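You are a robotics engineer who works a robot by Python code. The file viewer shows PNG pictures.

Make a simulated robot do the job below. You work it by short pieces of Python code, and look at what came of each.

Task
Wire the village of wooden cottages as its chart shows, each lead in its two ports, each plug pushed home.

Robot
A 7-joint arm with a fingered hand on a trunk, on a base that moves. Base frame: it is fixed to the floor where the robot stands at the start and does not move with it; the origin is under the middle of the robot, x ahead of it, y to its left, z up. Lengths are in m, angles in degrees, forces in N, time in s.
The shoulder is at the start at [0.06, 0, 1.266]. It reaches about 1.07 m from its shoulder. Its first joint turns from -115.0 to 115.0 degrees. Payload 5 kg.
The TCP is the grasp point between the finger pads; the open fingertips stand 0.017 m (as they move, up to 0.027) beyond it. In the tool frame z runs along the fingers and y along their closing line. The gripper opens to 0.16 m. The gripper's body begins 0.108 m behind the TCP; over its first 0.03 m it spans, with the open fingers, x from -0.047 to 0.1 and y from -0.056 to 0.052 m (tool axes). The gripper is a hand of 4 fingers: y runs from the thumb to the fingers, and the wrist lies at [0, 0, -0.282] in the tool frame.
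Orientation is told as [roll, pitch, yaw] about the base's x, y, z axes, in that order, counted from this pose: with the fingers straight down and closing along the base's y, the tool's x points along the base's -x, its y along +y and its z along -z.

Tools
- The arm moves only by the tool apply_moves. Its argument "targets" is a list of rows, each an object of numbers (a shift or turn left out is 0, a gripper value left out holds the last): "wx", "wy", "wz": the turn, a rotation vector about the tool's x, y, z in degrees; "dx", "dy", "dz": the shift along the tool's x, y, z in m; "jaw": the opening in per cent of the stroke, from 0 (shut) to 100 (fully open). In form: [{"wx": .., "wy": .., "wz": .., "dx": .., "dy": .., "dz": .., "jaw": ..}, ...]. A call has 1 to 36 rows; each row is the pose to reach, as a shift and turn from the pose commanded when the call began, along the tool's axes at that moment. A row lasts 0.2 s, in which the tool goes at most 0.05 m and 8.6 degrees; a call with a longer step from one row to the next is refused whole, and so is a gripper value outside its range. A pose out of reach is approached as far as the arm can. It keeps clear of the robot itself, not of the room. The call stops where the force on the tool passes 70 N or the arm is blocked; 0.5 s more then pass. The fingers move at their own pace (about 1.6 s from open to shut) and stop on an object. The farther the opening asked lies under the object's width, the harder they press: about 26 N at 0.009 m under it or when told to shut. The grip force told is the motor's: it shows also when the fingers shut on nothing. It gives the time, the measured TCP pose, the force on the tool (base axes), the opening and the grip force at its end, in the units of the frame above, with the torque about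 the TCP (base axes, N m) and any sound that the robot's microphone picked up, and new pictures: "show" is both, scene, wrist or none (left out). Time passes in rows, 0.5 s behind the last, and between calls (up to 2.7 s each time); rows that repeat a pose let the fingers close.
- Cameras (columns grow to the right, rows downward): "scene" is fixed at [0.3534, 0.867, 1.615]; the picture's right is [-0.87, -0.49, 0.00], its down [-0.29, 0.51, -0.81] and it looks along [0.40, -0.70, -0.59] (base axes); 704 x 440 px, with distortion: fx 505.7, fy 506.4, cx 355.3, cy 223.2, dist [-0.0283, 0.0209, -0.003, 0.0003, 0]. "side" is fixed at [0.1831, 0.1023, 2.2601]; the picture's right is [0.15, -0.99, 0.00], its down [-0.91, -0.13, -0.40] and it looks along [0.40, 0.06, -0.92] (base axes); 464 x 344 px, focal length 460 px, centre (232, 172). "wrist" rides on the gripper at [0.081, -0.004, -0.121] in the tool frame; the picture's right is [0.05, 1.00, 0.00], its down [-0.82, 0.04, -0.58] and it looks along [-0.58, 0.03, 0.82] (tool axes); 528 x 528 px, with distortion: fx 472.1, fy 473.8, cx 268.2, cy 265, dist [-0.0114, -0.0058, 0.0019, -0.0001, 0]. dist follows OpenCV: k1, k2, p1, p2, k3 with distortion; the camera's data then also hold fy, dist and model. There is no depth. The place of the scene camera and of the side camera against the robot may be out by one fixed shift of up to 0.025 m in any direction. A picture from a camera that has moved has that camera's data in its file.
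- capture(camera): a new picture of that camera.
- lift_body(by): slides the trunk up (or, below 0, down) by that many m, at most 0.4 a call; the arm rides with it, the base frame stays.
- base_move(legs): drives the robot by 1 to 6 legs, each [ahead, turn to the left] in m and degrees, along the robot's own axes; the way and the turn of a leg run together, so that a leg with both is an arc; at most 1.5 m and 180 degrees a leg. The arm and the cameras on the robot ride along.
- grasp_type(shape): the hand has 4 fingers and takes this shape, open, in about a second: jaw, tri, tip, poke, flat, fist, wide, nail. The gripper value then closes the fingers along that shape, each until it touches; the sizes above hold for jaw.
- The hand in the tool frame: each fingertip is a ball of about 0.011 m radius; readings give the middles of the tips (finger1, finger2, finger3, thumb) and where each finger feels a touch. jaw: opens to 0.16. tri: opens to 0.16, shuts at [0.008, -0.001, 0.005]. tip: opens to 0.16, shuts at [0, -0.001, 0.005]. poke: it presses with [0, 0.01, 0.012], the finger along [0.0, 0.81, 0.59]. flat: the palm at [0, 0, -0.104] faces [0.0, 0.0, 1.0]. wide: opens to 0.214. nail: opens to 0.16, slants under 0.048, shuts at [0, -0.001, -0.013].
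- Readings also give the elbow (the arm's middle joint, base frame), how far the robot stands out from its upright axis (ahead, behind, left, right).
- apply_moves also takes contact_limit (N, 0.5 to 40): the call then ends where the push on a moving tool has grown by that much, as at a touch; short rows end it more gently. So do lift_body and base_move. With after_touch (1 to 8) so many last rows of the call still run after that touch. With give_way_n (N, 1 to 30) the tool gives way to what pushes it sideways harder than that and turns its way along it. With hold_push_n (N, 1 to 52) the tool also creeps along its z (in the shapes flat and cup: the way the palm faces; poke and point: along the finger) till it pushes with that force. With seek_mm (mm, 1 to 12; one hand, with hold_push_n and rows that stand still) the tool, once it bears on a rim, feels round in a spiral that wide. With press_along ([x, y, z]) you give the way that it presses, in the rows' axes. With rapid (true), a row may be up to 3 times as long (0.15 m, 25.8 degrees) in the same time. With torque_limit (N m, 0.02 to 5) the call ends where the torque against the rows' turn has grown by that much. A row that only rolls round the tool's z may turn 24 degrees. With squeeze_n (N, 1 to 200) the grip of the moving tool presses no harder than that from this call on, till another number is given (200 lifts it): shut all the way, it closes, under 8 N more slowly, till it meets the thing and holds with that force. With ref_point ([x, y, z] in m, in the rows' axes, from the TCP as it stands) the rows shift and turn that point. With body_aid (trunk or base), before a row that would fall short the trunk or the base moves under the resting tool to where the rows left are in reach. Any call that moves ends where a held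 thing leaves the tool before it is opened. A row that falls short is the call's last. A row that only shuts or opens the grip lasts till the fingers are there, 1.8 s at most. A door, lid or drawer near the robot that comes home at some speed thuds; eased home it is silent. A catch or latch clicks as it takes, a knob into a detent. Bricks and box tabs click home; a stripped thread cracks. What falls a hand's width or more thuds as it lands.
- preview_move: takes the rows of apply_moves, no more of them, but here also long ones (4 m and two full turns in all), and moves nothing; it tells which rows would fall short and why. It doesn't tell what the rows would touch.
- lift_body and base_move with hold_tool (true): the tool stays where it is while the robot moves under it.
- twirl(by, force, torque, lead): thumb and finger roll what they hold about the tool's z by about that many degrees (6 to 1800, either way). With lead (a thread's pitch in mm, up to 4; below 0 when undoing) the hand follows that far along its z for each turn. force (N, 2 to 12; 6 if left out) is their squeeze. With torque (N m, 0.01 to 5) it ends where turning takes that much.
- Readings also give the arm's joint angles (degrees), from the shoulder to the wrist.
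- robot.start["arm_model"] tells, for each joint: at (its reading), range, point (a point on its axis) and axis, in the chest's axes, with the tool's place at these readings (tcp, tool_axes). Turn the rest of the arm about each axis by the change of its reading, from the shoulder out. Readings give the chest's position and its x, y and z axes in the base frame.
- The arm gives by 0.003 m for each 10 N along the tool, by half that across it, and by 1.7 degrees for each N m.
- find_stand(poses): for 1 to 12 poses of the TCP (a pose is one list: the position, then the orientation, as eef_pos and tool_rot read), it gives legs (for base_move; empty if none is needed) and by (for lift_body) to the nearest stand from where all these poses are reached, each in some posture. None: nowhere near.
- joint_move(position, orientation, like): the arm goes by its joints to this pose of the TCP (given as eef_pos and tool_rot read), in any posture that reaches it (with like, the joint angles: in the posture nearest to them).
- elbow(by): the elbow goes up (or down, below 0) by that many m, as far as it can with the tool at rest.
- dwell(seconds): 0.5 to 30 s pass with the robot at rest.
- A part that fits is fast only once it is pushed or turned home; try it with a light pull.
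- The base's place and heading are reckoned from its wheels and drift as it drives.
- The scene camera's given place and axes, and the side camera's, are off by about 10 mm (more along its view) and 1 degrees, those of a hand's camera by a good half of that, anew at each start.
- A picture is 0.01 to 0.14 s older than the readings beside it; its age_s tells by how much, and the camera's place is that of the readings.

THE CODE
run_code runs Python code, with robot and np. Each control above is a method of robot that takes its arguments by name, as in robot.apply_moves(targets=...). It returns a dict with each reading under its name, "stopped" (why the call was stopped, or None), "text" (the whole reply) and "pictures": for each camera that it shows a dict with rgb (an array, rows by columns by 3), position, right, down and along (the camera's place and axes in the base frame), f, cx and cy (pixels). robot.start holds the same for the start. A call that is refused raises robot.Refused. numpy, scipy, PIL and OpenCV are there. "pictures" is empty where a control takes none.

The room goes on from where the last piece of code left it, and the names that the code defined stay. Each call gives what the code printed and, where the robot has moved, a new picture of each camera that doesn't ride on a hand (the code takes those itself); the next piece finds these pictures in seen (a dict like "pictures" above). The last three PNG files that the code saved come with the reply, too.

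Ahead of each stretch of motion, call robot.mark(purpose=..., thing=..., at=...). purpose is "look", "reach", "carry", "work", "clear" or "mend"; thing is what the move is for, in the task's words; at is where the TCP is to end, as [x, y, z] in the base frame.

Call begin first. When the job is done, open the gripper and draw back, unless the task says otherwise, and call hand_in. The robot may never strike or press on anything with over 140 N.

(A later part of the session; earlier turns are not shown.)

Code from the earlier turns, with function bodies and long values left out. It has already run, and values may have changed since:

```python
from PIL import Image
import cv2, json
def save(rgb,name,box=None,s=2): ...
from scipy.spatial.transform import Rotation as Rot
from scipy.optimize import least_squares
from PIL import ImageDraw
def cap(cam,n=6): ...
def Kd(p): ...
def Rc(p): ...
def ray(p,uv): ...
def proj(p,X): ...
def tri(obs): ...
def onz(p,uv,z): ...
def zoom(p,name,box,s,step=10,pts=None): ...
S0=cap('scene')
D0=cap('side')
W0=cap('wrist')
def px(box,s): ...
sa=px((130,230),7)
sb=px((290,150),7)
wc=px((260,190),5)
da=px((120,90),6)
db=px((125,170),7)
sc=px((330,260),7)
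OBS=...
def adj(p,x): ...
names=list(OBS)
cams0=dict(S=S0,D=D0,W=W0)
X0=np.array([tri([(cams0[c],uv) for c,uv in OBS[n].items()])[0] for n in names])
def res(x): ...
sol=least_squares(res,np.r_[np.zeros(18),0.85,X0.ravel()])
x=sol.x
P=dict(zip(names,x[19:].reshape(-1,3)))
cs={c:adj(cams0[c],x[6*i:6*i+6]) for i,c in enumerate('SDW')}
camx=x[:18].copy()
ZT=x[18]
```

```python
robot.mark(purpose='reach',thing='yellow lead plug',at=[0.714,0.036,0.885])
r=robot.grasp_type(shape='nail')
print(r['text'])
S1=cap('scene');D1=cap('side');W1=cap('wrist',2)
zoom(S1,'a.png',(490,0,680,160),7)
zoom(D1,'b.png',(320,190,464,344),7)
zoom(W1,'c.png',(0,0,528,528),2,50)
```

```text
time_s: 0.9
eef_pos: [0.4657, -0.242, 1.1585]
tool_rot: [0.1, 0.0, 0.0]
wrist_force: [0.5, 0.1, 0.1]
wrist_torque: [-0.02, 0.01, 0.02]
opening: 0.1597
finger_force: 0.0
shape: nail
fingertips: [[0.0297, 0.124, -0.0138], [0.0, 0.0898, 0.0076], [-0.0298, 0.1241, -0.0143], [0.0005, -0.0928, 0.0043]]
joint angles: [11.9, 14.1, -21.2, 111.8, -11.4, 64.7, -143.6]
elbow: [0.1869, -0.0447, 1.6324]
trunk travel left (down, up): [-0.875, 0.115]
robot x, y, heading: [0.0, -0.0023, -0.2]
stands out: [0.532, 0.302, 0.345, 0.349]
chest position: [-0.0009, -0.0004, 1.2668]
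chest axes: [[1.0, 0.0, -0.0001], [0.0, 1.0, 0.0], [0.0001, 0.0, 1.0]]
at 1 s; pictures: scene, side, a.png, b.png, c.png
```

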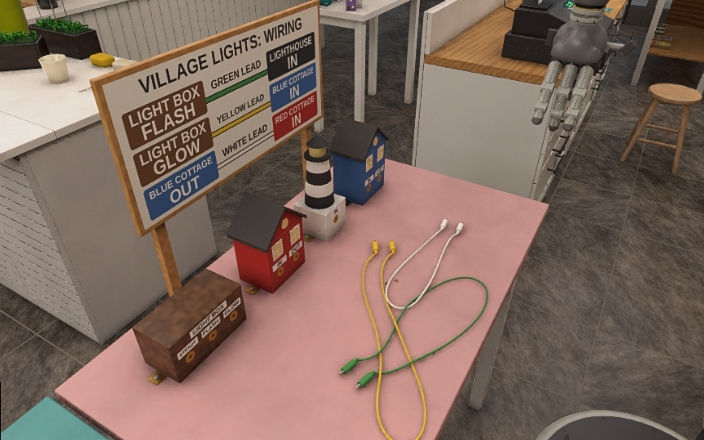

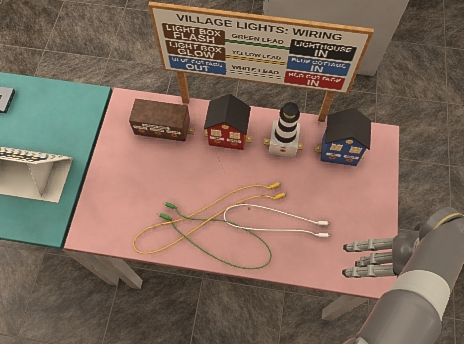

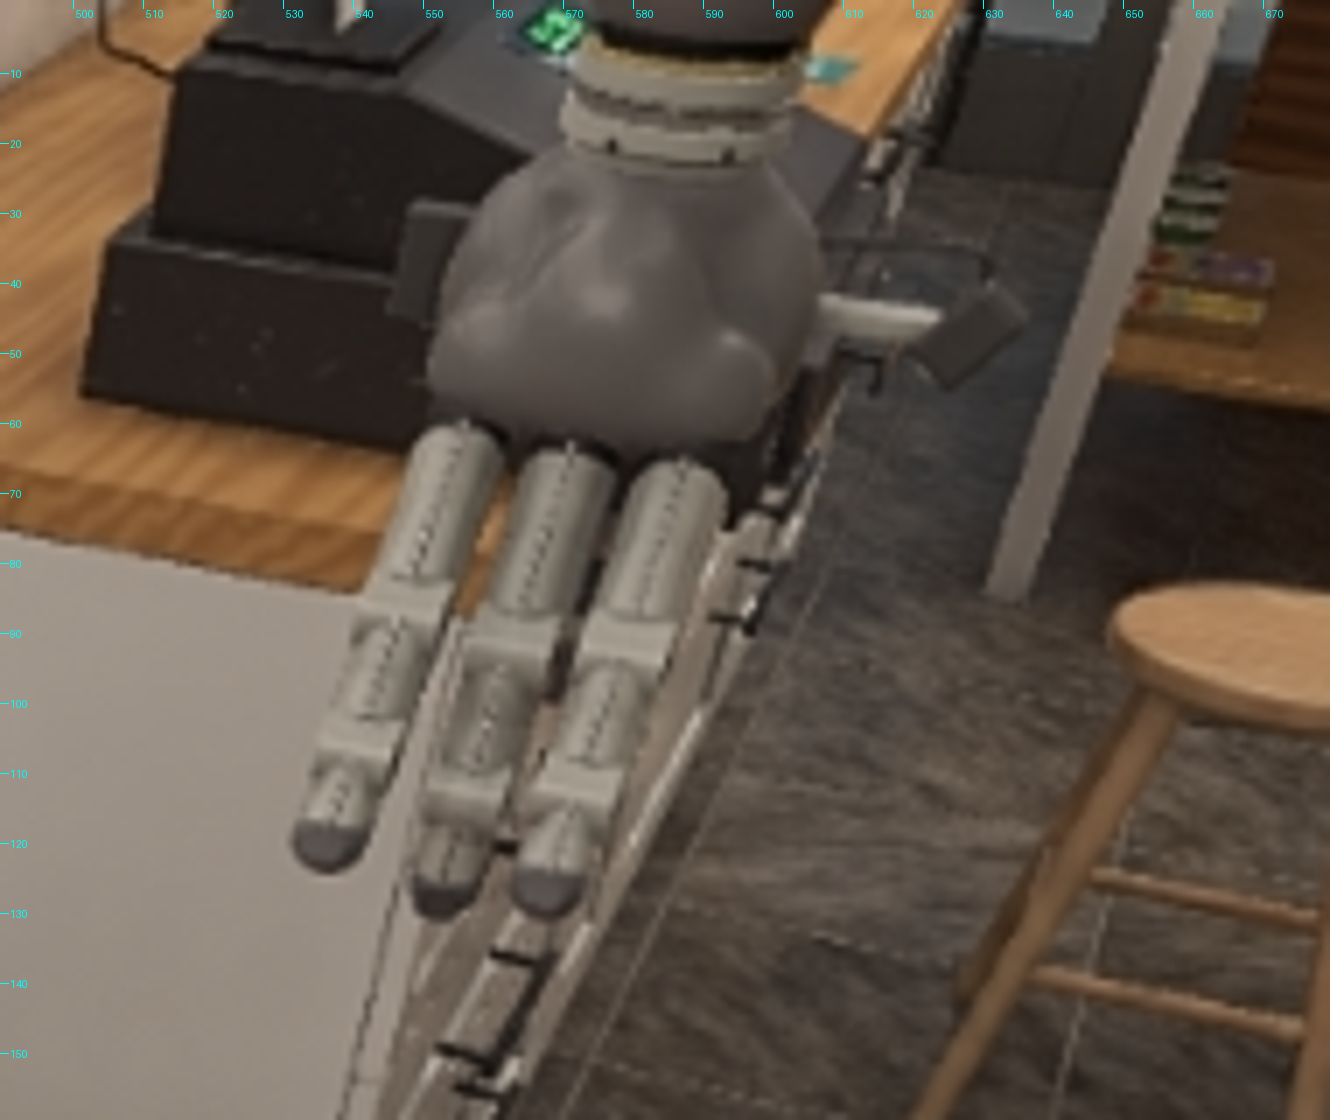

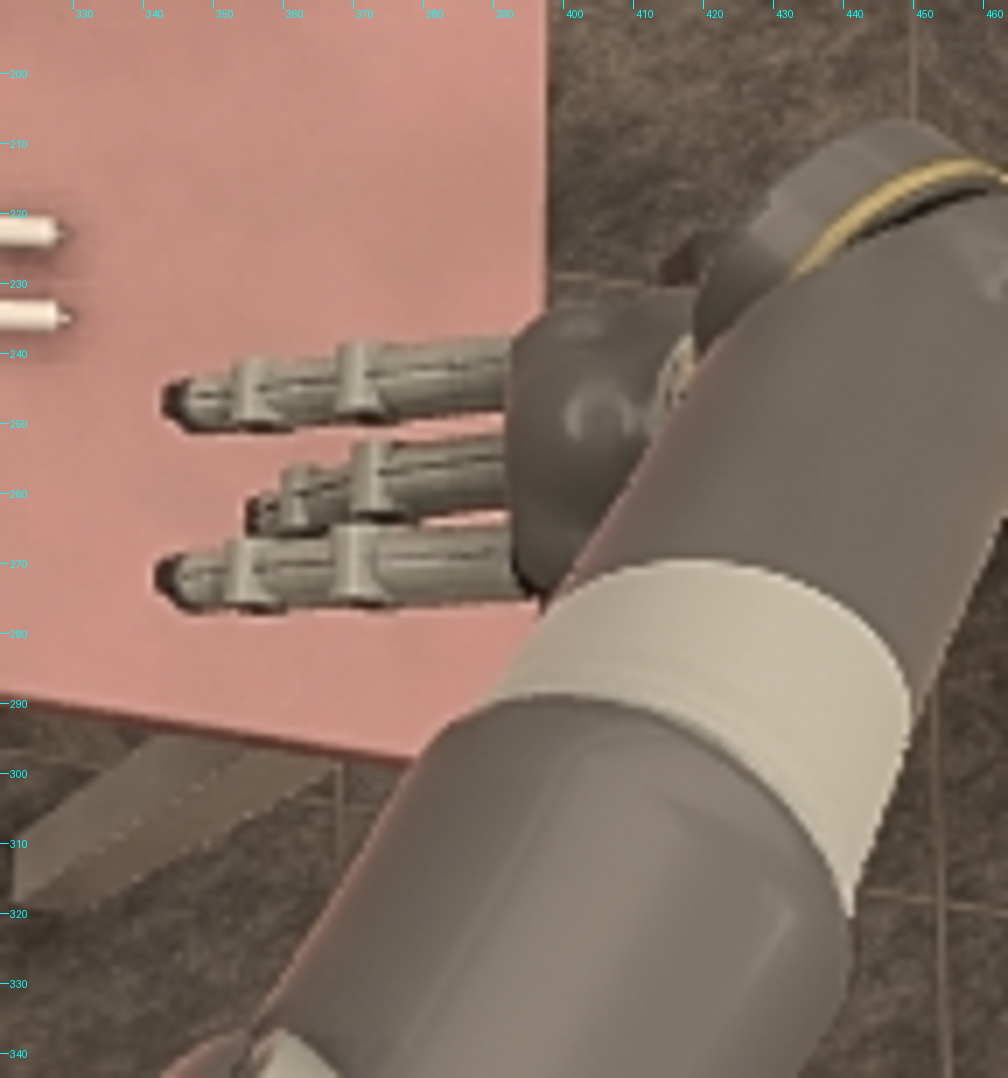

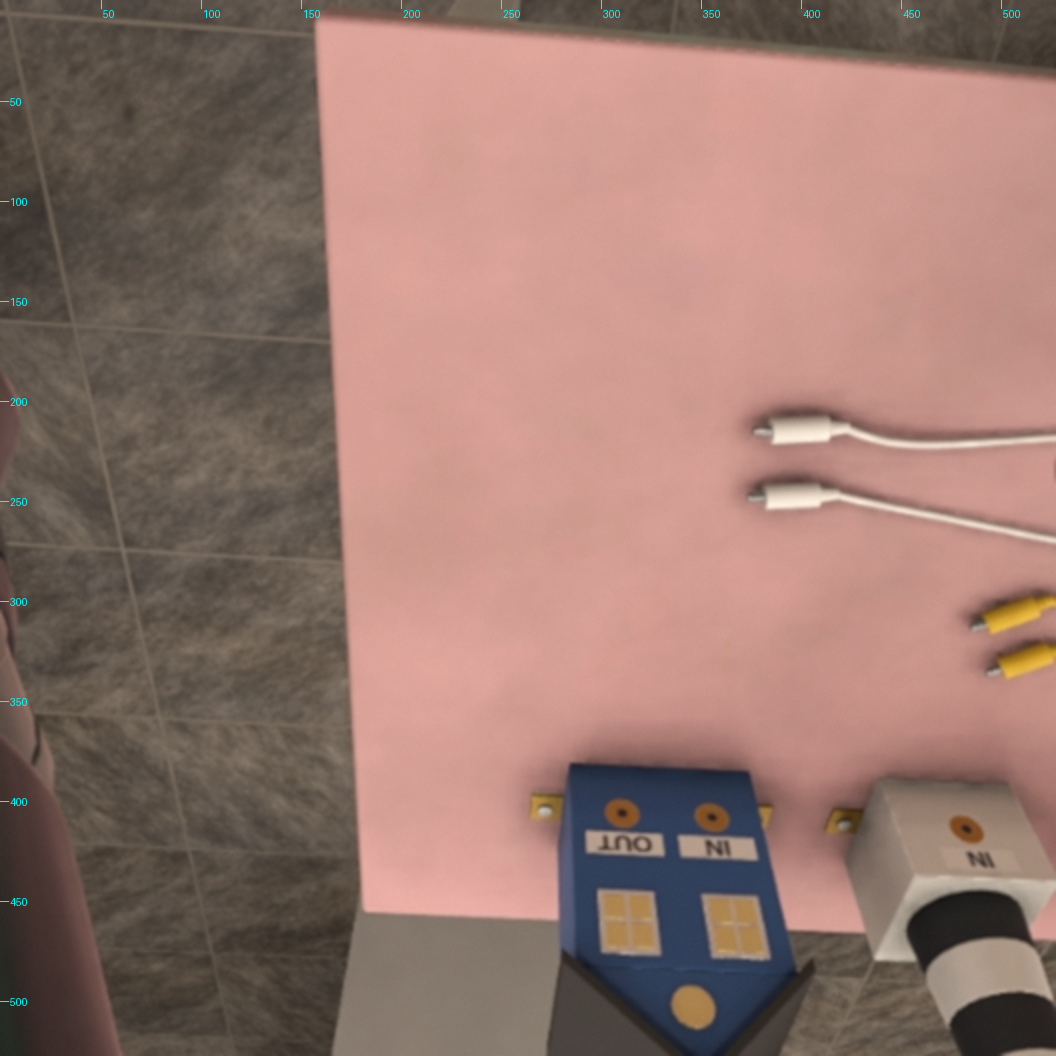

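```python
Sc=adj(S0,camx[:6]);Dc=adj(D0,camx[6:12]);Wc=adj(W1,camx[12:18])
def topview(p,box,res=0.0005,z=None):
    # box x0,x1,y0,y1 ; picture: up=+x, left=+y
    z=ZT+0.004 if z is None else z
    xs=np.arange(box[1],box[0],-res);ys=np.arange(box[3],box[2],-res)
    G=np.stack(np.meshgrid(xs,ys,indexing='ij'),-1).reshape(-1,2);G=np.c_[G,np.full(len(G),z)]
    Y=(G-p['position'])@Rc(p).T;K,d=Kd(p)
    a=Y[:,0]/Y[:,2];b=Y[:,1]/Y[:,2];r2=a*a+b*b;k=1+d[0]*r2+d[1]*r2*r2
    u=K[0,0]*(a*k+2*d[2]*a*b+d[3]*(r2+2*a*a))+K[0,2];v=K[1,1]*(b*k+d[2]*(r2+2*b*b)+2*d[3]*a*b)+K[1,2]
    u[(Y[:,2]<=0)|(r2>2)]=-10
    im=cv2.remap(p['rgb'],u.reshape(len(xs),-1).astype('f'),v.reshape(len(xs),-1).astype('f'),cv2.INTER_CUBIC)
    im=Image.fromarray(im);dr=ImageDraw.Draw(im);st=0.05 if res>=0.0004 else 0.01
    for xx in np.arange(np.ceil(box[0]/st)*st,box[1],st):
        y=(box[1]-xx)/res;dr.line([0,y,10,y],fill='cyan');dr.text((12,y-5),'%.2f'%xx,fill='cyan')
    for yy in np.arange(np.ceil(box[2]/st)*st,box[3],st):
        x=(box[3]-yy)/res;dr.line([x,0,x,10],fill='cyan');dr.text((x+2,10),'%.2f'%yy,fill='cyan')
    return im
topview(Dc,(0.42,0.92,-0.22,0.58),0.0005,ZT+0.006).save('a.png')
topview(Sc,(0.42,0.92,-0.22,0.58),0.0005,ZT+0.006).save('b.png')
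topview(Wc,(0.56,0.80,-0.16,0.10),0.0002,ZT+0.006).save('c.png')
def plen(pts): 
    Q=np.array([onz(Dc,db(*q),ZT+.002) for q in pts]);return np.linalg.norm(np.diff(Q,axis=0),axis=1).sum()
print('white',plen([(1325,370),(1100,297),(930,252),(820,241),(740,258),(700,295),(700,350),(760,392),(880,415),(1050,421),(1230,424),(1290,436),(1325,454)]))
print('green',plen([(358,266),(385,313),(450,340),(700,355),(860,425),(960,495),(1020,575),(1005,650),(930,687),(820,682),(700,652),(530,550),(420,465),(350,400),(325,348)]))
print('yellow',plen([(1012,124),(930,107),(820,128),(700,185),(550,275),(430,335),(300,370),(170,405),(85,460),(60,520),(95,575),(180,580),(300,533),(420,462),(590,347),(720,265),(870,200),(960,182),(1040,197)]))
```

```text
white 0.6076442220149241
green 0.7366562681186912
yellow 0.9804474884523721
at 1 s; pictures: a.png, b.png, c.png
```

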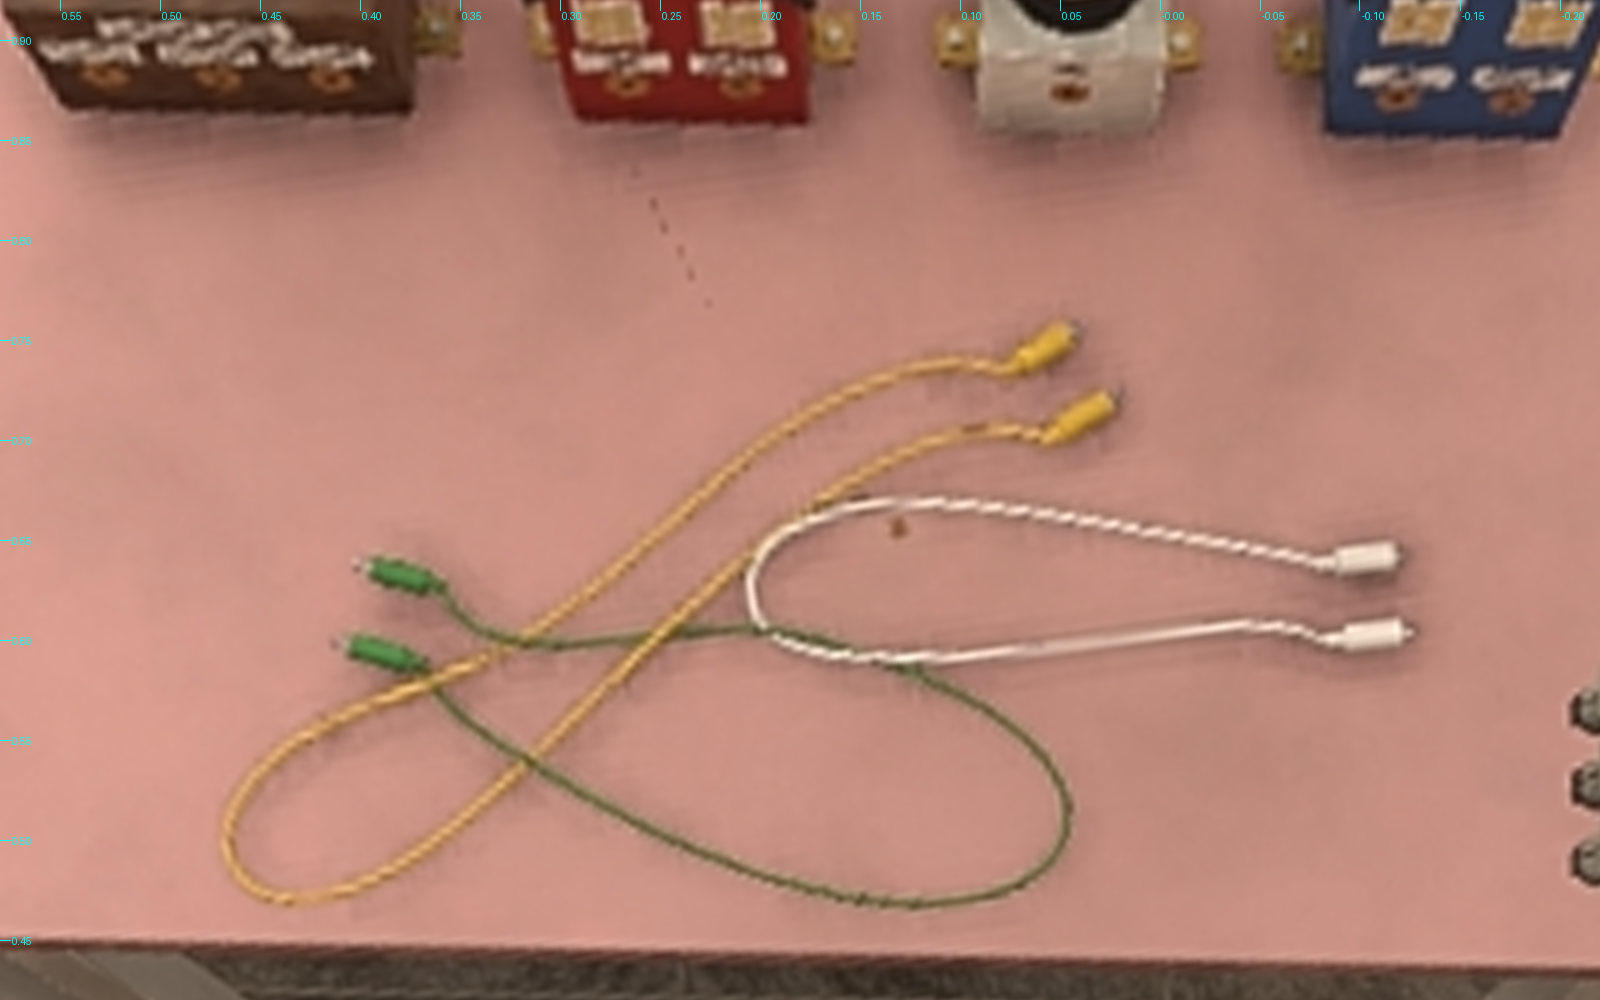

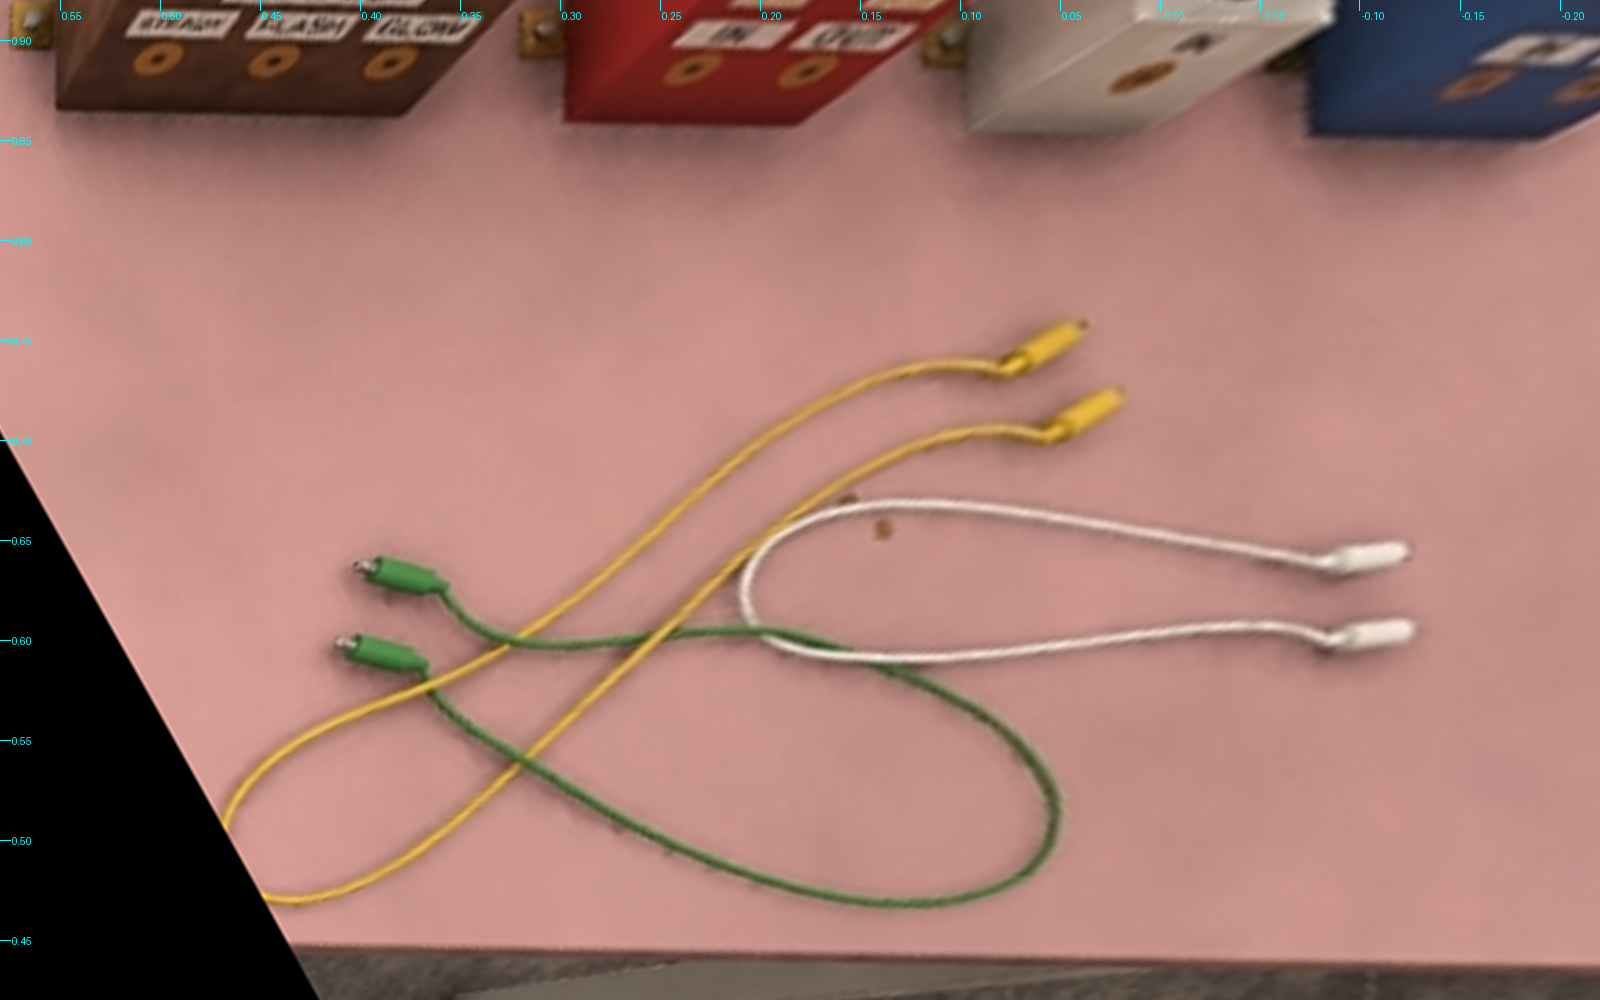

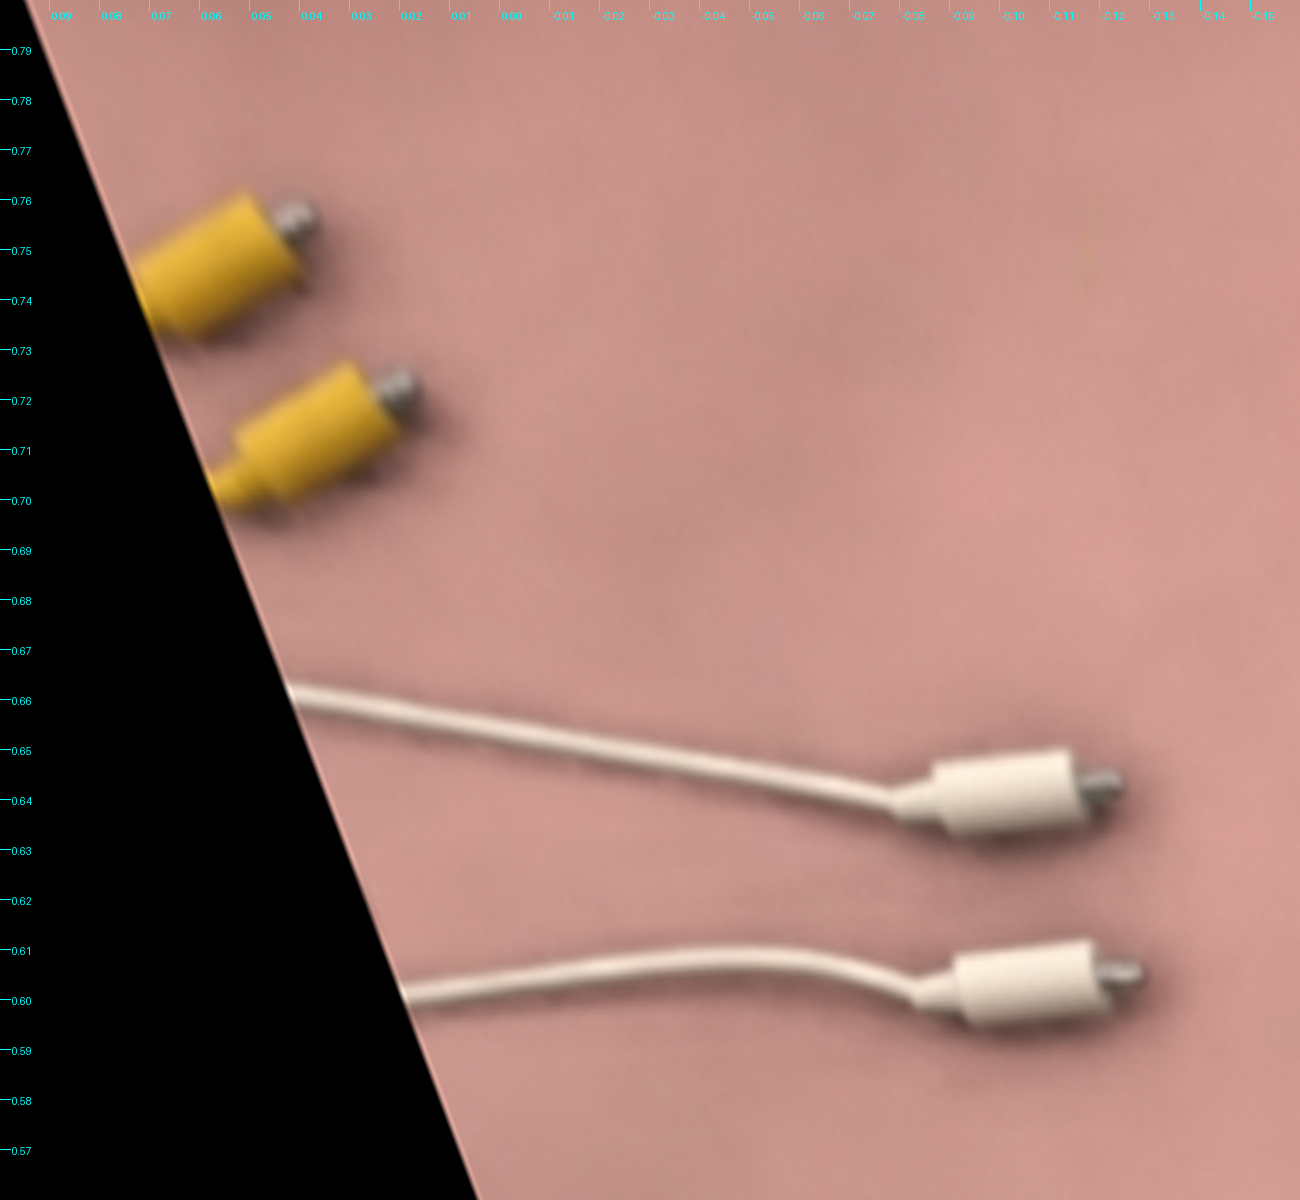

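```python
R0=np.diag([-1.,1,-1])
def Rrpy(rpy): return Rot.from_euler('xyz',rpy,degrees=True).as_matrix()@R0
def rpy(R): return Rot.from_matrix(R@R0).as_euler('xyz',degrees=True)
def Rg(psi,th=27,phi=0): return (Rot.from_euler('z',psi,degrees=True)*Rot.from_euler('x',phi,degrees=True)*Rot.from_euler('y',-th,degrees=True)).as_matrix()@R0
am=robot.start['arm_model']
qa=np.array(am['at']);qr=np.array(am['range']);ap=np.array(am['point']);ax=np.array(am['axis']);ax/=np.linalg.norm(ax,axis=1)[:,None]
def fk(q):
    R=np.eye(3);t=np.zeros(3);pts=[]
    for i in range(7):
        pts.append(R@ap[i]+t)
        Ri=Rot.from_rotvec(ax[i]*np.radians(q[i]-qa[i])).as_matrix()
        t=t+R@(ap[i]-Ri@ap[i]);R=R@Ri
    return R@np.array(am['tcp'])+t,R@np.array(am['tool_axes']).T,pts
def ik(p,R,q0,chest,hd=0):
    Rb=Rot.from_euler('z',hd,degrees=True).as_matrix();p=Rb.T@(p-chest);R=Rb.T@R
    def f(q):
        a,b,_=fk(q);return np.r_[(a-p)*1000,Rot.from_matrix(b@R.T).as_rotvec()*200,(q-q0)*0.003]
    s=least_squares(f,np.clip(q0,qr[:,0]+3.1,qr[:,1]-3.1),bounds=(qr[:,0]+3,qr[:,1]-3));return s.x,np.linalg.norm(s.fun[:6])
seq=[('yB',P['p_yB'],Rg(-58)),('BIN',P['BIN']-[.02,0,0],Rg(-1,27,22)),('yA',P['p_yA'],Rg(-58)),('GLOW',P['GLOW']-[.02,0,0],Rg(-1,27,22)),
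('gB',P['p_gB'],Rg(76)),('FLASH',P['FLASH']-[.02,0,0],Rg(-1)),('gA',P['p_gA'],Rg(76)),('LIN',P['LIN']-[.02,0,0],Rg(-1,27,22)),
('wA',P['p_wA'],Rg(-83)),('RIN',P['RIN']-[.02,0,0],Rg(-1,27,22)),('wB',P['p_wB'],Rg(-83)),('BOUT',P['BOUT']-[.02,0,0],Rg(-1))]
print(robot.find_stand(poses=[[*map(float,p),*map(float,rpy(R))] for n,p,R in seq])['text'])
for ch in ([0,0,1.2668],[0,0,1.15],[0.08,0,1.2668],[0.08,0,1.15]):
    print(ch);q=qa.copy()
    for n,p,R in seq:
        q,e=ik(p,R,q,np.array(ch));print('  ',n,q.round(0),round(e,1),(fk(q)[2][3]+ch).round(2))
```

```text
legs: [[0.0, 45.0], [0.2121, 0.0], [0.0, -45.0]]
by: 0.0
[0, 0, 1.2668]
   yB [-45.  71. -47.  87.  24.  36. -43.] 0.0 [0.34 0.24 1.37]
   BIN [  24.   66.   11.   69.   28.   36. -144.] 0.0 [ 0.4  -0.14  1.39]
   yA [-45.  77. -52.  78.  27.  44. -46.] 0.0 [0.35 0.25 1.33]
   GLOW [-32.  74. -15.  52.  33.  29. -91.] 0.0 [0.39 0.2  1.34]
   gB [  -9.   59.   26.   95.   -3.   15. -151.] 0.0 [0.4  0.07 1.44]
   FLASH [-38.  93. -27.  12.  -6.  60. -66.] 17.3 [0.38 0.22 1.21]
   gA [  -1.   65.   35.   88.  -31.   22. -135.] 0.0 [0.42 0.03 1.4 ]
   LIN [  21.   66.   28.   76.   -5.   19. -103.] 0.0 [ 0.41 -0.12  1.39]
   wA [-32.  64. -40.  96.   8.  34. -20.] 0.0 [0.38 0.17 1.41]
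   RIN [ -4.  67.  18.  70.  -9.  16. -76.] 0.0 [0.43 0.04 1.39]
   wB [-33.  61. -38. 104.   7.  28. -17.] 0.0 [0.37 0.17 1.43]
   BOUT [  22.   63.   13.   72.  -16.   22. -104.] 0.0 [ 0.4  -0.13  1.41]
[0, 0, 1.15]
   yB [-47.  59. -50.  91.  14.  44. -45.] 0.0 [0.32 0.23 1.33]
   BIN [  15.   54.   -5.   72.   36.   49. -147.] 0.0 [ 0.39 -0.09  1.34]
   yA [-50.  70. -62.  82.  27.  55. -56.] 0.0 [0.32 0.26 1.27]
   GLOW [-40.  66. -32.  56.  44.  42. -98.] 0.0 [0.35 0.22 1.28]
   gB [ -16.   43.   15.   98.   19.   28. -169.] 0.0 [0.34 0.09 1.41]
   FLASH [-38.  84. -26.  12. -10.  71. -72.] 12.7 [0.38 0.22 1.15]
   gA [   1.   52.   37.   92.  -22.   31. -142.] 0.0 [0.38 0.02 1.36]
   LIN [  19.   53.   24.   79.    2.   29. -107.] 0.0 [ 0.38 -0.09  1.35]
   wA [-35.  51. -44.  99.  -2.  44. -22.] 0.0 [0.34 0.16 1.37]
   RIN [ -6.  54.  15.  73.  -3.  25. -82.] 0.0 [0.39 0.04 1.34]
   wB [-37.  48. -45. 107.  -1.  39. -20.] 0.0 [0.32 0.16 1.39]
   BOUT [  19.   51.    8.   75.   -7.   32. -114.] 0.0 [ 0.37 -0.1   1.36]
[0.08, 0, 1.2668]
   yB [-53.  67. -48. 104.  36.  27. -49.] 0.0 [0.38 0.27 1.4 ]
   BIN [  38.   60.   26.   88.   20.   22. -140.] 0.0 [ 0.43 -0.2   1.43]
   yA [   4.   59.   28.   96.  117.  -58. -122.] 0.0 [ 0.49 -0.01  1.43]
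   GLOW [   4.   82.   61.   75.   90.  -44. -169.] 0.9 [0.53 0.   1.3 ]
   gB [ -12.   54.   25.  109.   25.    4. -169.] 0.0 [0.46 0.08 1.47]
   FLASH [ -14.   92.   76.   53.   90.  -80. -169.] 13.7 [0.51 0.13 1.24]
   gA [ -11.   55.   23.  103.   20.    9. -169.] 0.0 [0.47 0.08 1.46]
   LIN [  21.   56.   21.   95.   47.   11. -147.] 0.0 [ 0.47 -0.11  1.45]
   wA [   8.   50.   12.  112.  122.  -45. -112.] 0.0 [ 0.46 -0.03  1.49]
   RIN [ -11.   56.    7.   90.   70.    7. -142.] 0.0 [0.48 0.07 1.45]
   wB [  -6.   47.   -4.  118.  125.  -32. -115.] 0.0 [0.45 0.03 1.5 ]
   BOUT [   8.   54.  -12.   92.   60.   19. -166.] 0.0 [ 0.47 -0.05  1.46]
[0.08, 0, 1.15]
   yB [-58.  55. -56. 107.  22.  37. -48.] 0.0 [0.34 0.26 1.36]
   BIN [   5.   47.  -21.   91.   56.   52. -167.] 0.0 [ 0.44 -0.04  1.39]
   yA [-65.  75. -75.  99.  46.  58. -70.] 0.0 [0.34 0.32 1.24]
   GLOW [ -61.   66.  -57.   78.   75.   49. -118.] 0.0 [0.35 0.3  1.29]
   gB [ -16.   37.   19.  112.   26.   18. -169.] 0.0 [0.39 0.09 1.44]
   FLASH [-53.  68. -36.  50.   5.  55. -70.] 0.0 [0.38 0.28 1.27]
   gA [  -2.   44.   35.  107.  -13.   20. -139.] 0.0 [0.43 0.03 1.41]
   LIN [  24.   44.   27.   98.   14.   19. -114.] 0.0 [ 0.42 -0.11  1.4 ]
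   wA [-47.  50. -55. 115.  13.  36. -31.] 0.0 [0.38 0.2  1.38]
   RIN [ -6.  45.  15.  92.   4.  14. -81.] 0.0 [0.44 0.04 1.4 ]
   wB [-47.  45. -52. 122.   7.  31. -24.] 0.0 [0.36 0.19 1.41]
   BOUT [  24.   42.   11.   94.   -4.   22. -113.] 0.0 [ 0.41 -0.11  1.41]
at 1 s; pictures: scene, side
```

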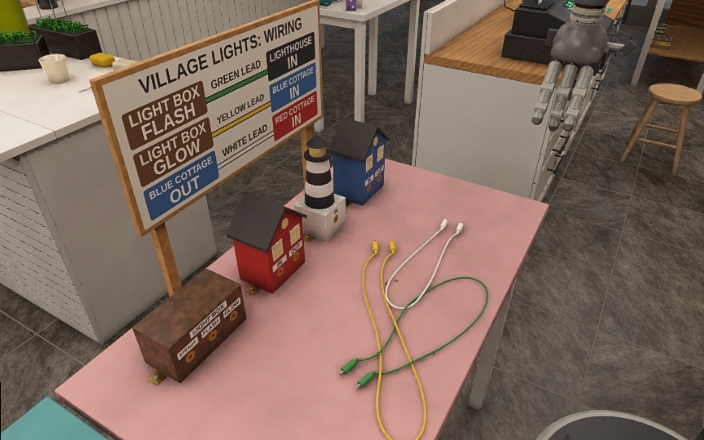

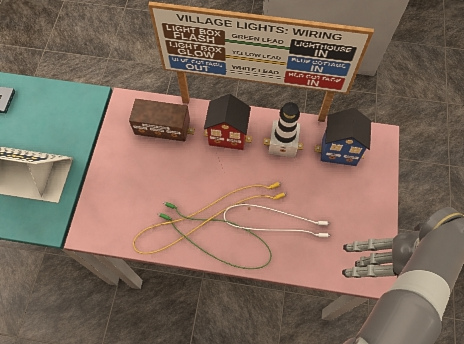

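```python
from scipy.spatial.transform import Slerp, RotationSpline
from scipy.interpolate import CubicSpline, PchipInterpolator
PIN=np.array([0,-0.001,0.005])
last=r
def pose(r=None):
    r=r or last; return np.array(r['eef_pos']),Rrpy(r['tool_rot'])
cmd=[*pose()]
def mkrows(wps,jaw=None,vs=0.04,va=7.0,nmin=2,jaw_from=0.0):
    p0,Ra=cmd; Ps=np.array([p0]+[w[0] for w in wps]); Rs=[Ra]+[w[1] for w in wps]
    rv=np.array([Rot.from_matrix(Ra.T@R).as_rotvec() for R in Rs])
    seg=[max(np.linalg.norm(Ps[i+1]-Ps[i])/vs,np.degrees(Rot.from_matrix(Rs[i].T@Rs[i+1]).magnitude())/va,1e-3) for i in range(len(wps))]
    t=np.r_[0,np.cumsum(seg)]; fp=PchipInterpolator(t,Ps); fr=PchipInterpolator(t,rv)
    n=max(nmin,int(np.ceil(t[-1]*1.1)))
    while True:
        u=np.arange(n+1)/n; a=min(0.3,2.0/n)
        vv=np.minimum(1,np.minimum((u[:-1]+.5/n)/a,(1-u[:-1]-.5/n)/a)+.15); s=np.r_[0,np.cumsum(vv)]; s=s/s[-1]*t[-1]
        pp=fp(s); rr=Rot.from_rotvec(fr(s))
        if np.linalg.norm(np.diff(pp,axis=0),axis=1).max()<=min(0.049,vs*1.2) and np.degrees((rr[:-1].inv()*rr[1:]).magnitude()).max()<=min(8.4,va*1.2): break
        n+=1
    rows=[]
    for i in range(1,n+1):
        d=Ra.T@(pp[i]-p0); w=np.degrees(rr[i].as_rotvec())
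        row=dict(dx=d[0],dy=d[1],dz=d[2],wx=w[0],wy=w[1],wz=w[2]); row={k:round(float(v),5) for k,v in row.items()}
        if jaw is not None and i/n>=jaw_from: row['jaw']=float(jaw)
        rows.append(row)
    return rows
KEYS=('eef_pos','tool_rot','wrist_force','wrist_torque','opening','finger_force','fingertips','joint angles')
def go(wps,jaw=None,vs=0.04,va=7.0,nmin=2,hold=0,jaw_from=0.0,quiet=False,**kw):
    global last
    rows=mkrows(wps,jaw,vs,va,nmin,jaw_from); rows+=[rows[-1]]*hold
    last=robot.apply_moves(targets=rows,**kw)
    if last['stopped'] or 'hold_push_n' in kw: cmd[:]=pose()
    else: cmd[:]=[np.array(wps[-1][0]),wps[-1][1]]
    if not quiet: print(len(rows),'rows',last['text']); print('err mm',(pose()[0]-wps[-1][0])*1000)
    return last
def tcp_for(G,R): return np.array(G)-R@PIN
VIEWS={}
def view(name,n=3):
    p=cap('wrist',n); p['tcp'],p['Rt']=pose(); p['tips']=np.array(last['fingertips']); VIEWS[name]=p; return p
W1['tcp'],W1['Rt']=pose(); VIEWS['start']=W1
robot.mark(purpose='reach',thing='yellow lead plug',at=[0.712,0.040,0.889])
last=robot.grasp_type(shape='tip'); print(last['fingertips'])
Ry=Rg(-58,27,0); G=P['p_yB']+[0,0,0.0045]-0.004*np.array([np.cos(np.radians(-58)),np.sin(np.radians(-58)),0])
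tp=tcp_for(G+[0,0,0.055],Ry)
wps=[(tp+[-0.05,-0.03,0.07],Rg(-48,23,0)),(tp,Ry)]
print(robot.preview_move(targets=mkrows(wps))['text'])
```

```text
[[0.0297, 0.124, -0.0138], [0.0, 0.0898, 0.0076], [-0.0298, 0.1241, -0.0143], [0.0005, -0.0928, 0.0043]]
every row is in reach
fingertips at the last pose, as now bent (base frame): [[0.799, 0.136, 0.944], [0.79, 0.088, 0.939], [0.828, 0.091, 0.971], [0.634, -0.008, 0.942]]
at 2 s; pictures: scene, side
```

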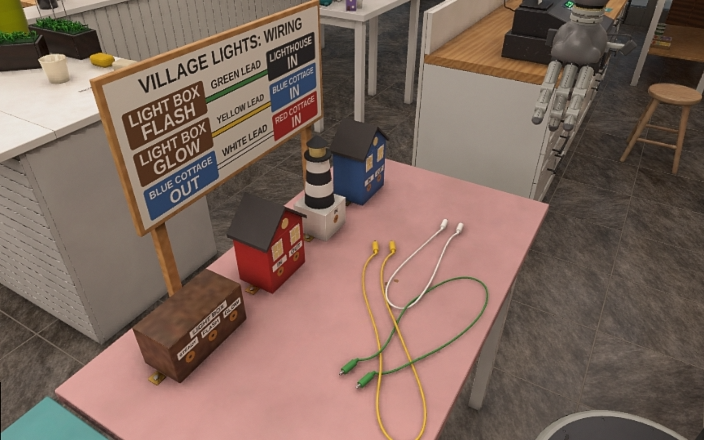

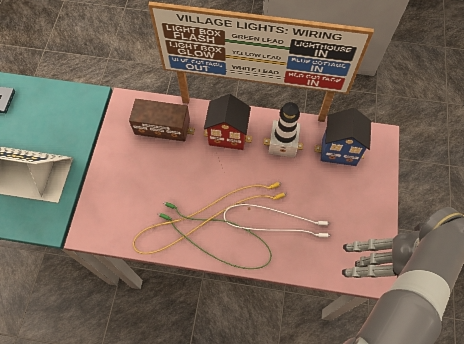

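```python
go(wps,jaw=12)
V=view('preYB'); zoom(V,'a.png',(0,0,528,528),3,20)
print(V['Rt'].T@(V['position']-V['tcp']), Rc(V)@V['Rt'])
```

```text
13 rows time_s: 5.0
eef_pos: [0.7113, 0.0435, 0.9435]
tool_rot: [-0.2, -27.2, -57.9]
wrist_force: [0.1, 0.4, -0.3]
wrist_torque: [0.0, 0.0, 0.01]
opening: 0.0206
finger_force: 0.1
shape: tip
fingertips: [[0.0296, 0.119, -0.0098], [-0.0001, 0.0162, 0.005], [-0.0299, 0.1195, -0.0101], [0.0001, -0.0234, 0.0033]]
joint angles: [-38.4, 57.5, -34.2, 89.8, -6.2, 37.0, -24.3]
elbow: [0.3422, 0.1939, 1.4496]
joints allow a turn about the tool's z of: [250.0, -180.0]
trunk travel left (down, up): [-0.875, 0.115]
robot x, y, heading: [0.0, -0.0023, -0.2]
stands out: [0.842, 0.302, 0.345, 0.345]
chest position: [-0.0012, -0.0004, 1.2668]
chest axes: [[1.0, 0.0, 0.0001], [0.0, 1.0, 0.0], [-0.0001, 0.0, 1.0]]
err mm [-0.29    1.9206 -1.8166]
[ 0.081  -0.0028 -0.1204] [[ 0.0486  0.9988  0.0008]
 [-0.8163  0.0401 -0.5762]
 [-0.5755  0.0272  0.8173]]
at 5 s; pictures: scene, side, a.png
```

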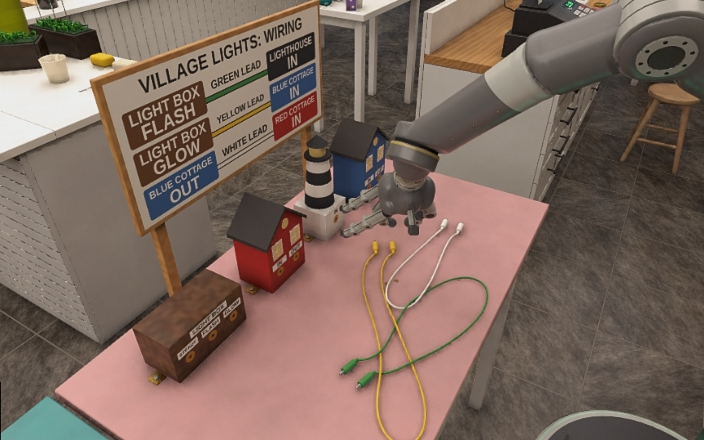

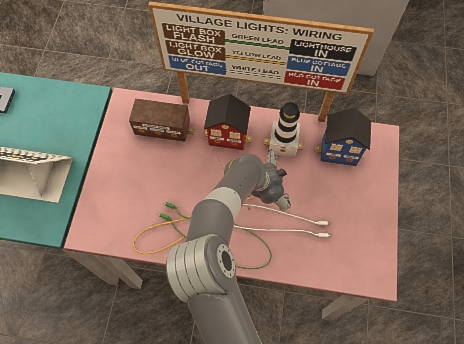

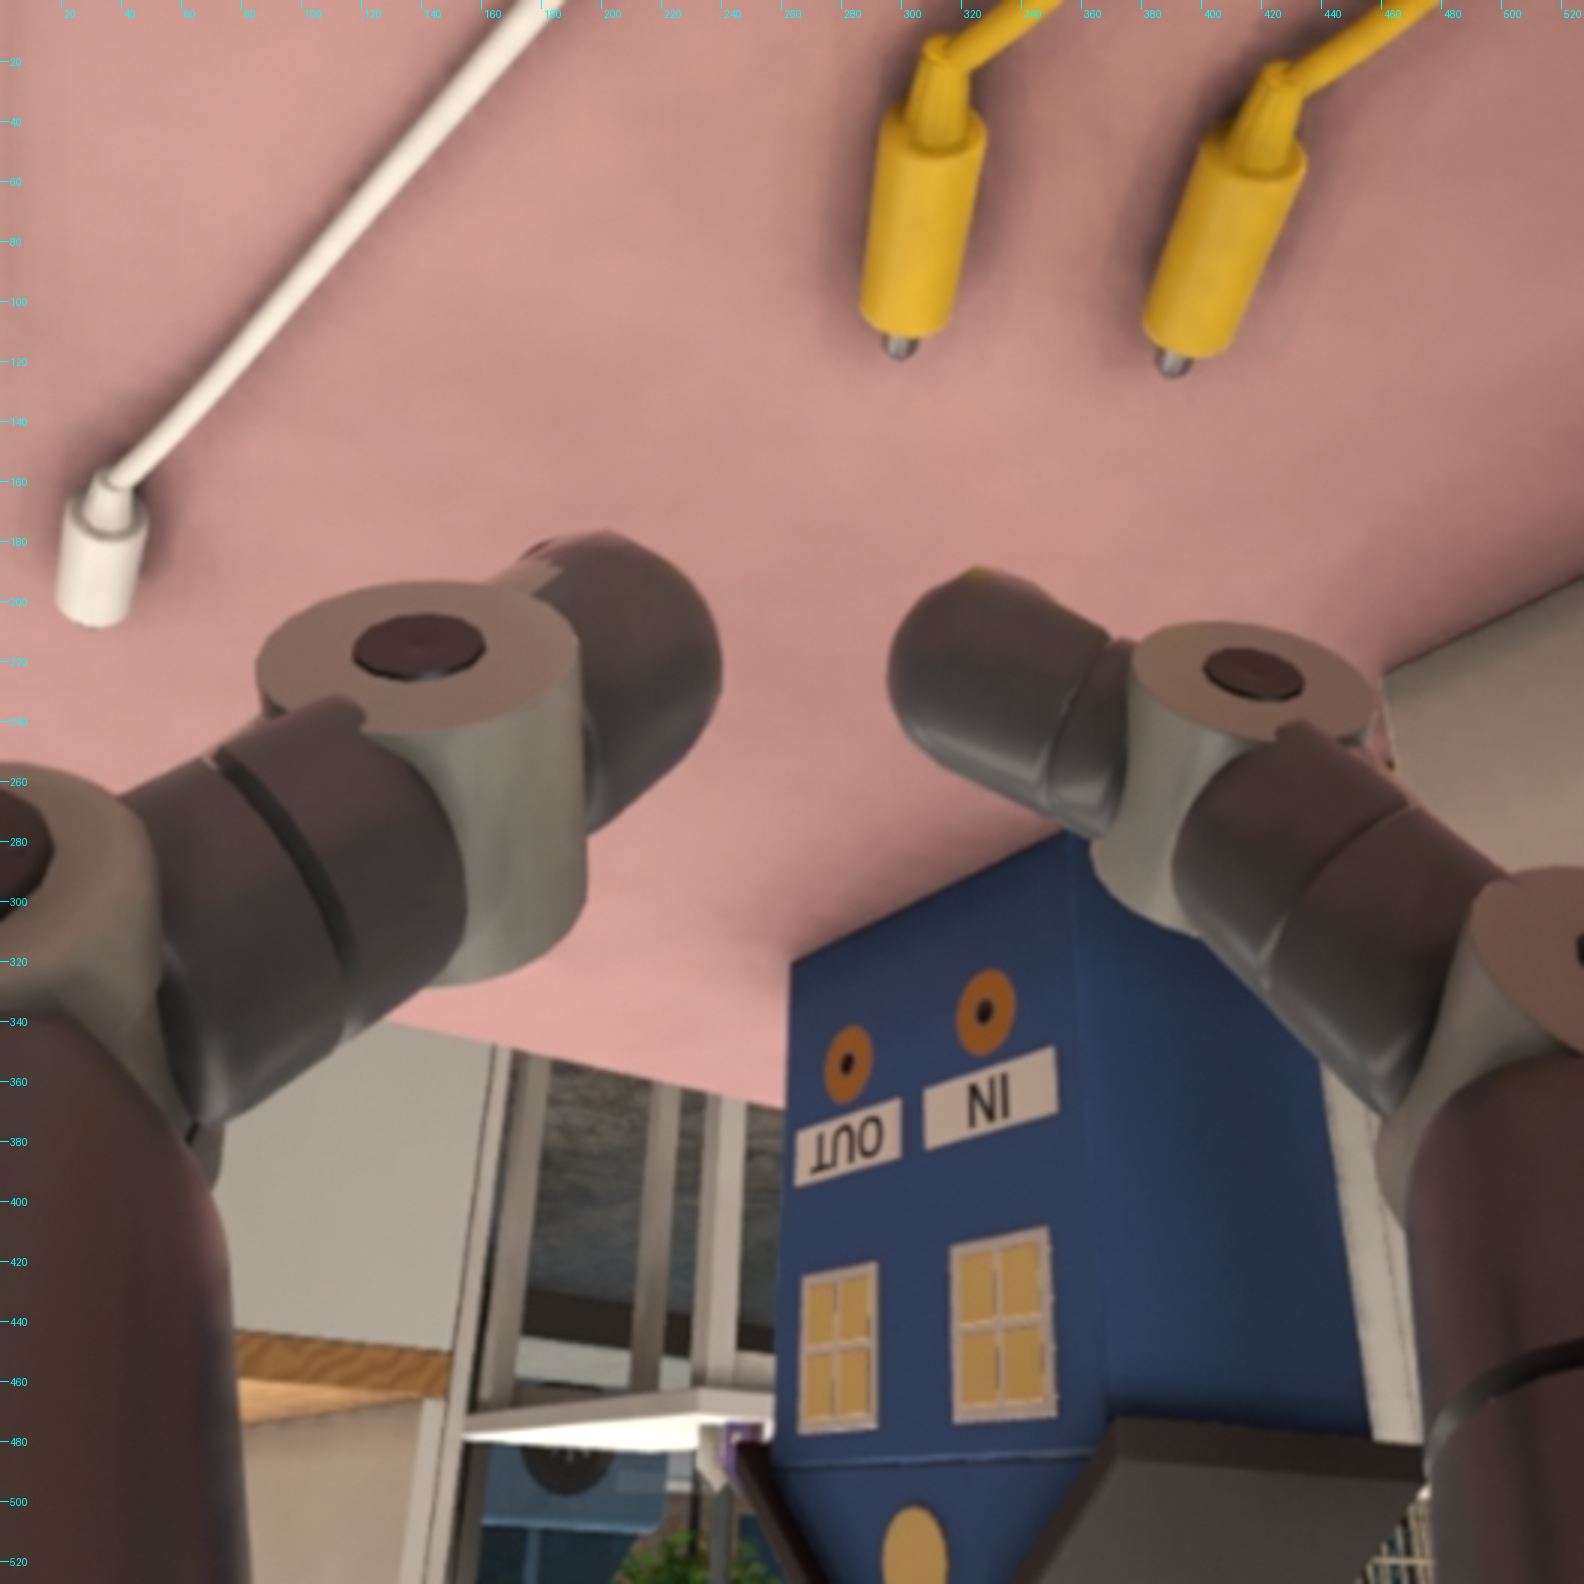

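```python
from scipy.ndimage import map_coordinates, gaussian_filter, label, binary_fill_holes
def rays(p,uv):
    K,d=Kd(p); x=cv2.undistortPoints(np.asarray(uv,float).reshape(-1,1,2),K,d)[:,0]
    v=np.c_[x,np.ones(len(x))]@Rc(p); return np.array(p['position']),v/np.linalg.norm(v,axis=1)[:,None]
def snap(p,uv,nrm,w=3.0):
    # strongest colour edge along the normal
    im=p['rgb'].astype(float); ts=np.arange(-w,w+.01,.25); out=[];st=[]
    for q,n in zip(uv,nrm):
        t=np.array([-n[1],n[0]]); pr=0
        for o in(-1,0,1):
            pts=q[None]+ts[:,None]*n[None]+o*t
            pr=pr+np.stack([map_coordinates(im[...,c],[pts[:,1],pts[:,0]],order=1,mode='nearest') for c in range(3)],1)/3
        g=np.linalg.norm(np.gradient(gaussian_filter(pr,(2,0),mode='nearest'),axis=0),axis=1)
        i=g.argmax(); ww=np.clip(g-0.6*g[i],0,None)*(abs(ts-ts[i])<2); out.append(q+n*(ts@ww)/max(ww.sum(),1e-9)); st.append(g[i]*4)
    return np.array(out),np.array(st)
def ringpts(p,uv,rad):
    im=p['rgb'].astype(float); u,v=uv; h=int(rad*1.7)+3
    x0,y0=max(0,int(u)-h),max(0,int(v)-h); c=im[y0:int(v)+h,x0:int(u)+h]
    s=c.sum(2)+1; m=((c[...,0]-c[...,2])/s>0.25)&(c[...,1]/s>0.255)&(c[...,2]/s<0.2)
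    L,n=label(m); k=1+np.argmax([(L==i+1).sum() for i in range(n)]); m=binary_fill_holes(L==k)
    cnt=max(cv2.findContours(m.astype(np.uint8),cv2.RETR_EXTERNAL,cv2.CHAIN_APPROX_NONE)[0],key=len)[:,0]+[x0,y0]
    (cx,cy),(a,b),an=cv2.fitEllipse(cnt.astype('f')); t=np.linspace(0,2*np.pi,24,endpoint=False); R2=Rot.from_euler('z',an,degrees=True).as_matrix()[:2,:2]
    q=np.c_[(a/2+.5)*np.cos(t),(b/2+.5)*np.sin(t)]@R2.T+[cx,cy]; nr=np.c_[b*np.cos(t),a*np.sin(t)]@R2.T; nr/=np.linalg.norm(nr,axis=1)[:,None]
    e,_=snap(p,q,nr,2); return e,np.array(cv2.fitEllipse(e.astype('f'))[0])
z3=px((0,0),3)
for nm,q in(('BOUT',z3(848,1064)),('BIN',z3(985,1012))): print(nm,q,ringpts(V,q,15)[1])
for nm in('BOUT','BIN','LIN'): print(nm,OBS[nm]['W'],ringpts(W1,OBS[nm]['W'],9)[1])
th=np.array([z3(*q) for q in[(655,552),(690,585),(712,622),(722,670),(715,710),(690,745)]])
f2=np.array([z3(*q) for q in[(940,582),(910,608),(893,640),(888,680),(895,720),(915,752)]])
def nrm_from(c,q): n=q-c; return n/np.linalg.norm(n,axis=1)[:,None]
th,_=snap(V,th,nrm_from(z3(612,665),th)); f2,_=snap(V,f2,nrm_from(z3(992,680),f2))
CAMT=np.array([0.081,-0.004,-0.121]); RCT=Rc(W1)@W1['Rt']
print(RCT)
def toolcam(hx=np.zeros(6)):
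    q=dict(V); R=Rot.from_rotvec(hx[3:]).as_matrix(); q['position']=CAMT+hx[:3]
    q['right'],q['down'],q['along']=RCT@R.T; return q
tc=toolcam()
for nm,e,c in(('thumb',th,V['tips'][3]),('f2',f2,V['tips'][1])):
    o,v=rays(tc,e); D=np.linalg.norm(c-o)
    def f(x):
        cc=o+D*rays(tc,[x[:2]])[1][0]; return (np.linalg.norm(np.cross(cc-o,v),axis=1)-x[2])*1000
    s=least_squares(f,[*proj(tc,c),0.011]); print(nm,s.x,proj(tc,c),s.fun)
zoom(V,'a.png',(160,160,400,300),6,10,np.r_[th,f2,proj(tc,V['tips'][[1,3]])])
zoom(V,'b.png',(270,0,450,140),8,10)
```

```text
BOUT [282.1667 354.1667] [282.3293 354.249 ]
BIN [327.8333 336.8333] [328.1652 336.9487]
BOUT [310.7 406.1] [310.5892 406.2268]
BIN [355.7 408.3] [355.5002 408.3159]
LIN [482.7 414.3] [482.8619 414.3315]
[[ 0.0514  0.9987  0.0013]
 [-0.8155  0.0427 -0.5772]
 [-0.5765  0.0286  0.8167]]
thumb [198.3075 221.2879   0.0131] [193.4929 243.8347] [-0.0066  0.0196 -0.0235  0.0208 -0.0156  0.0052]
f2 [328.5648 224.3906   0.0106] [319.0118 246.9435] [ 0.0026 -0.0132  0.0018  0.0414 -0.0554  0.0228]
at 5 s; pictures: a.png, b.png
```

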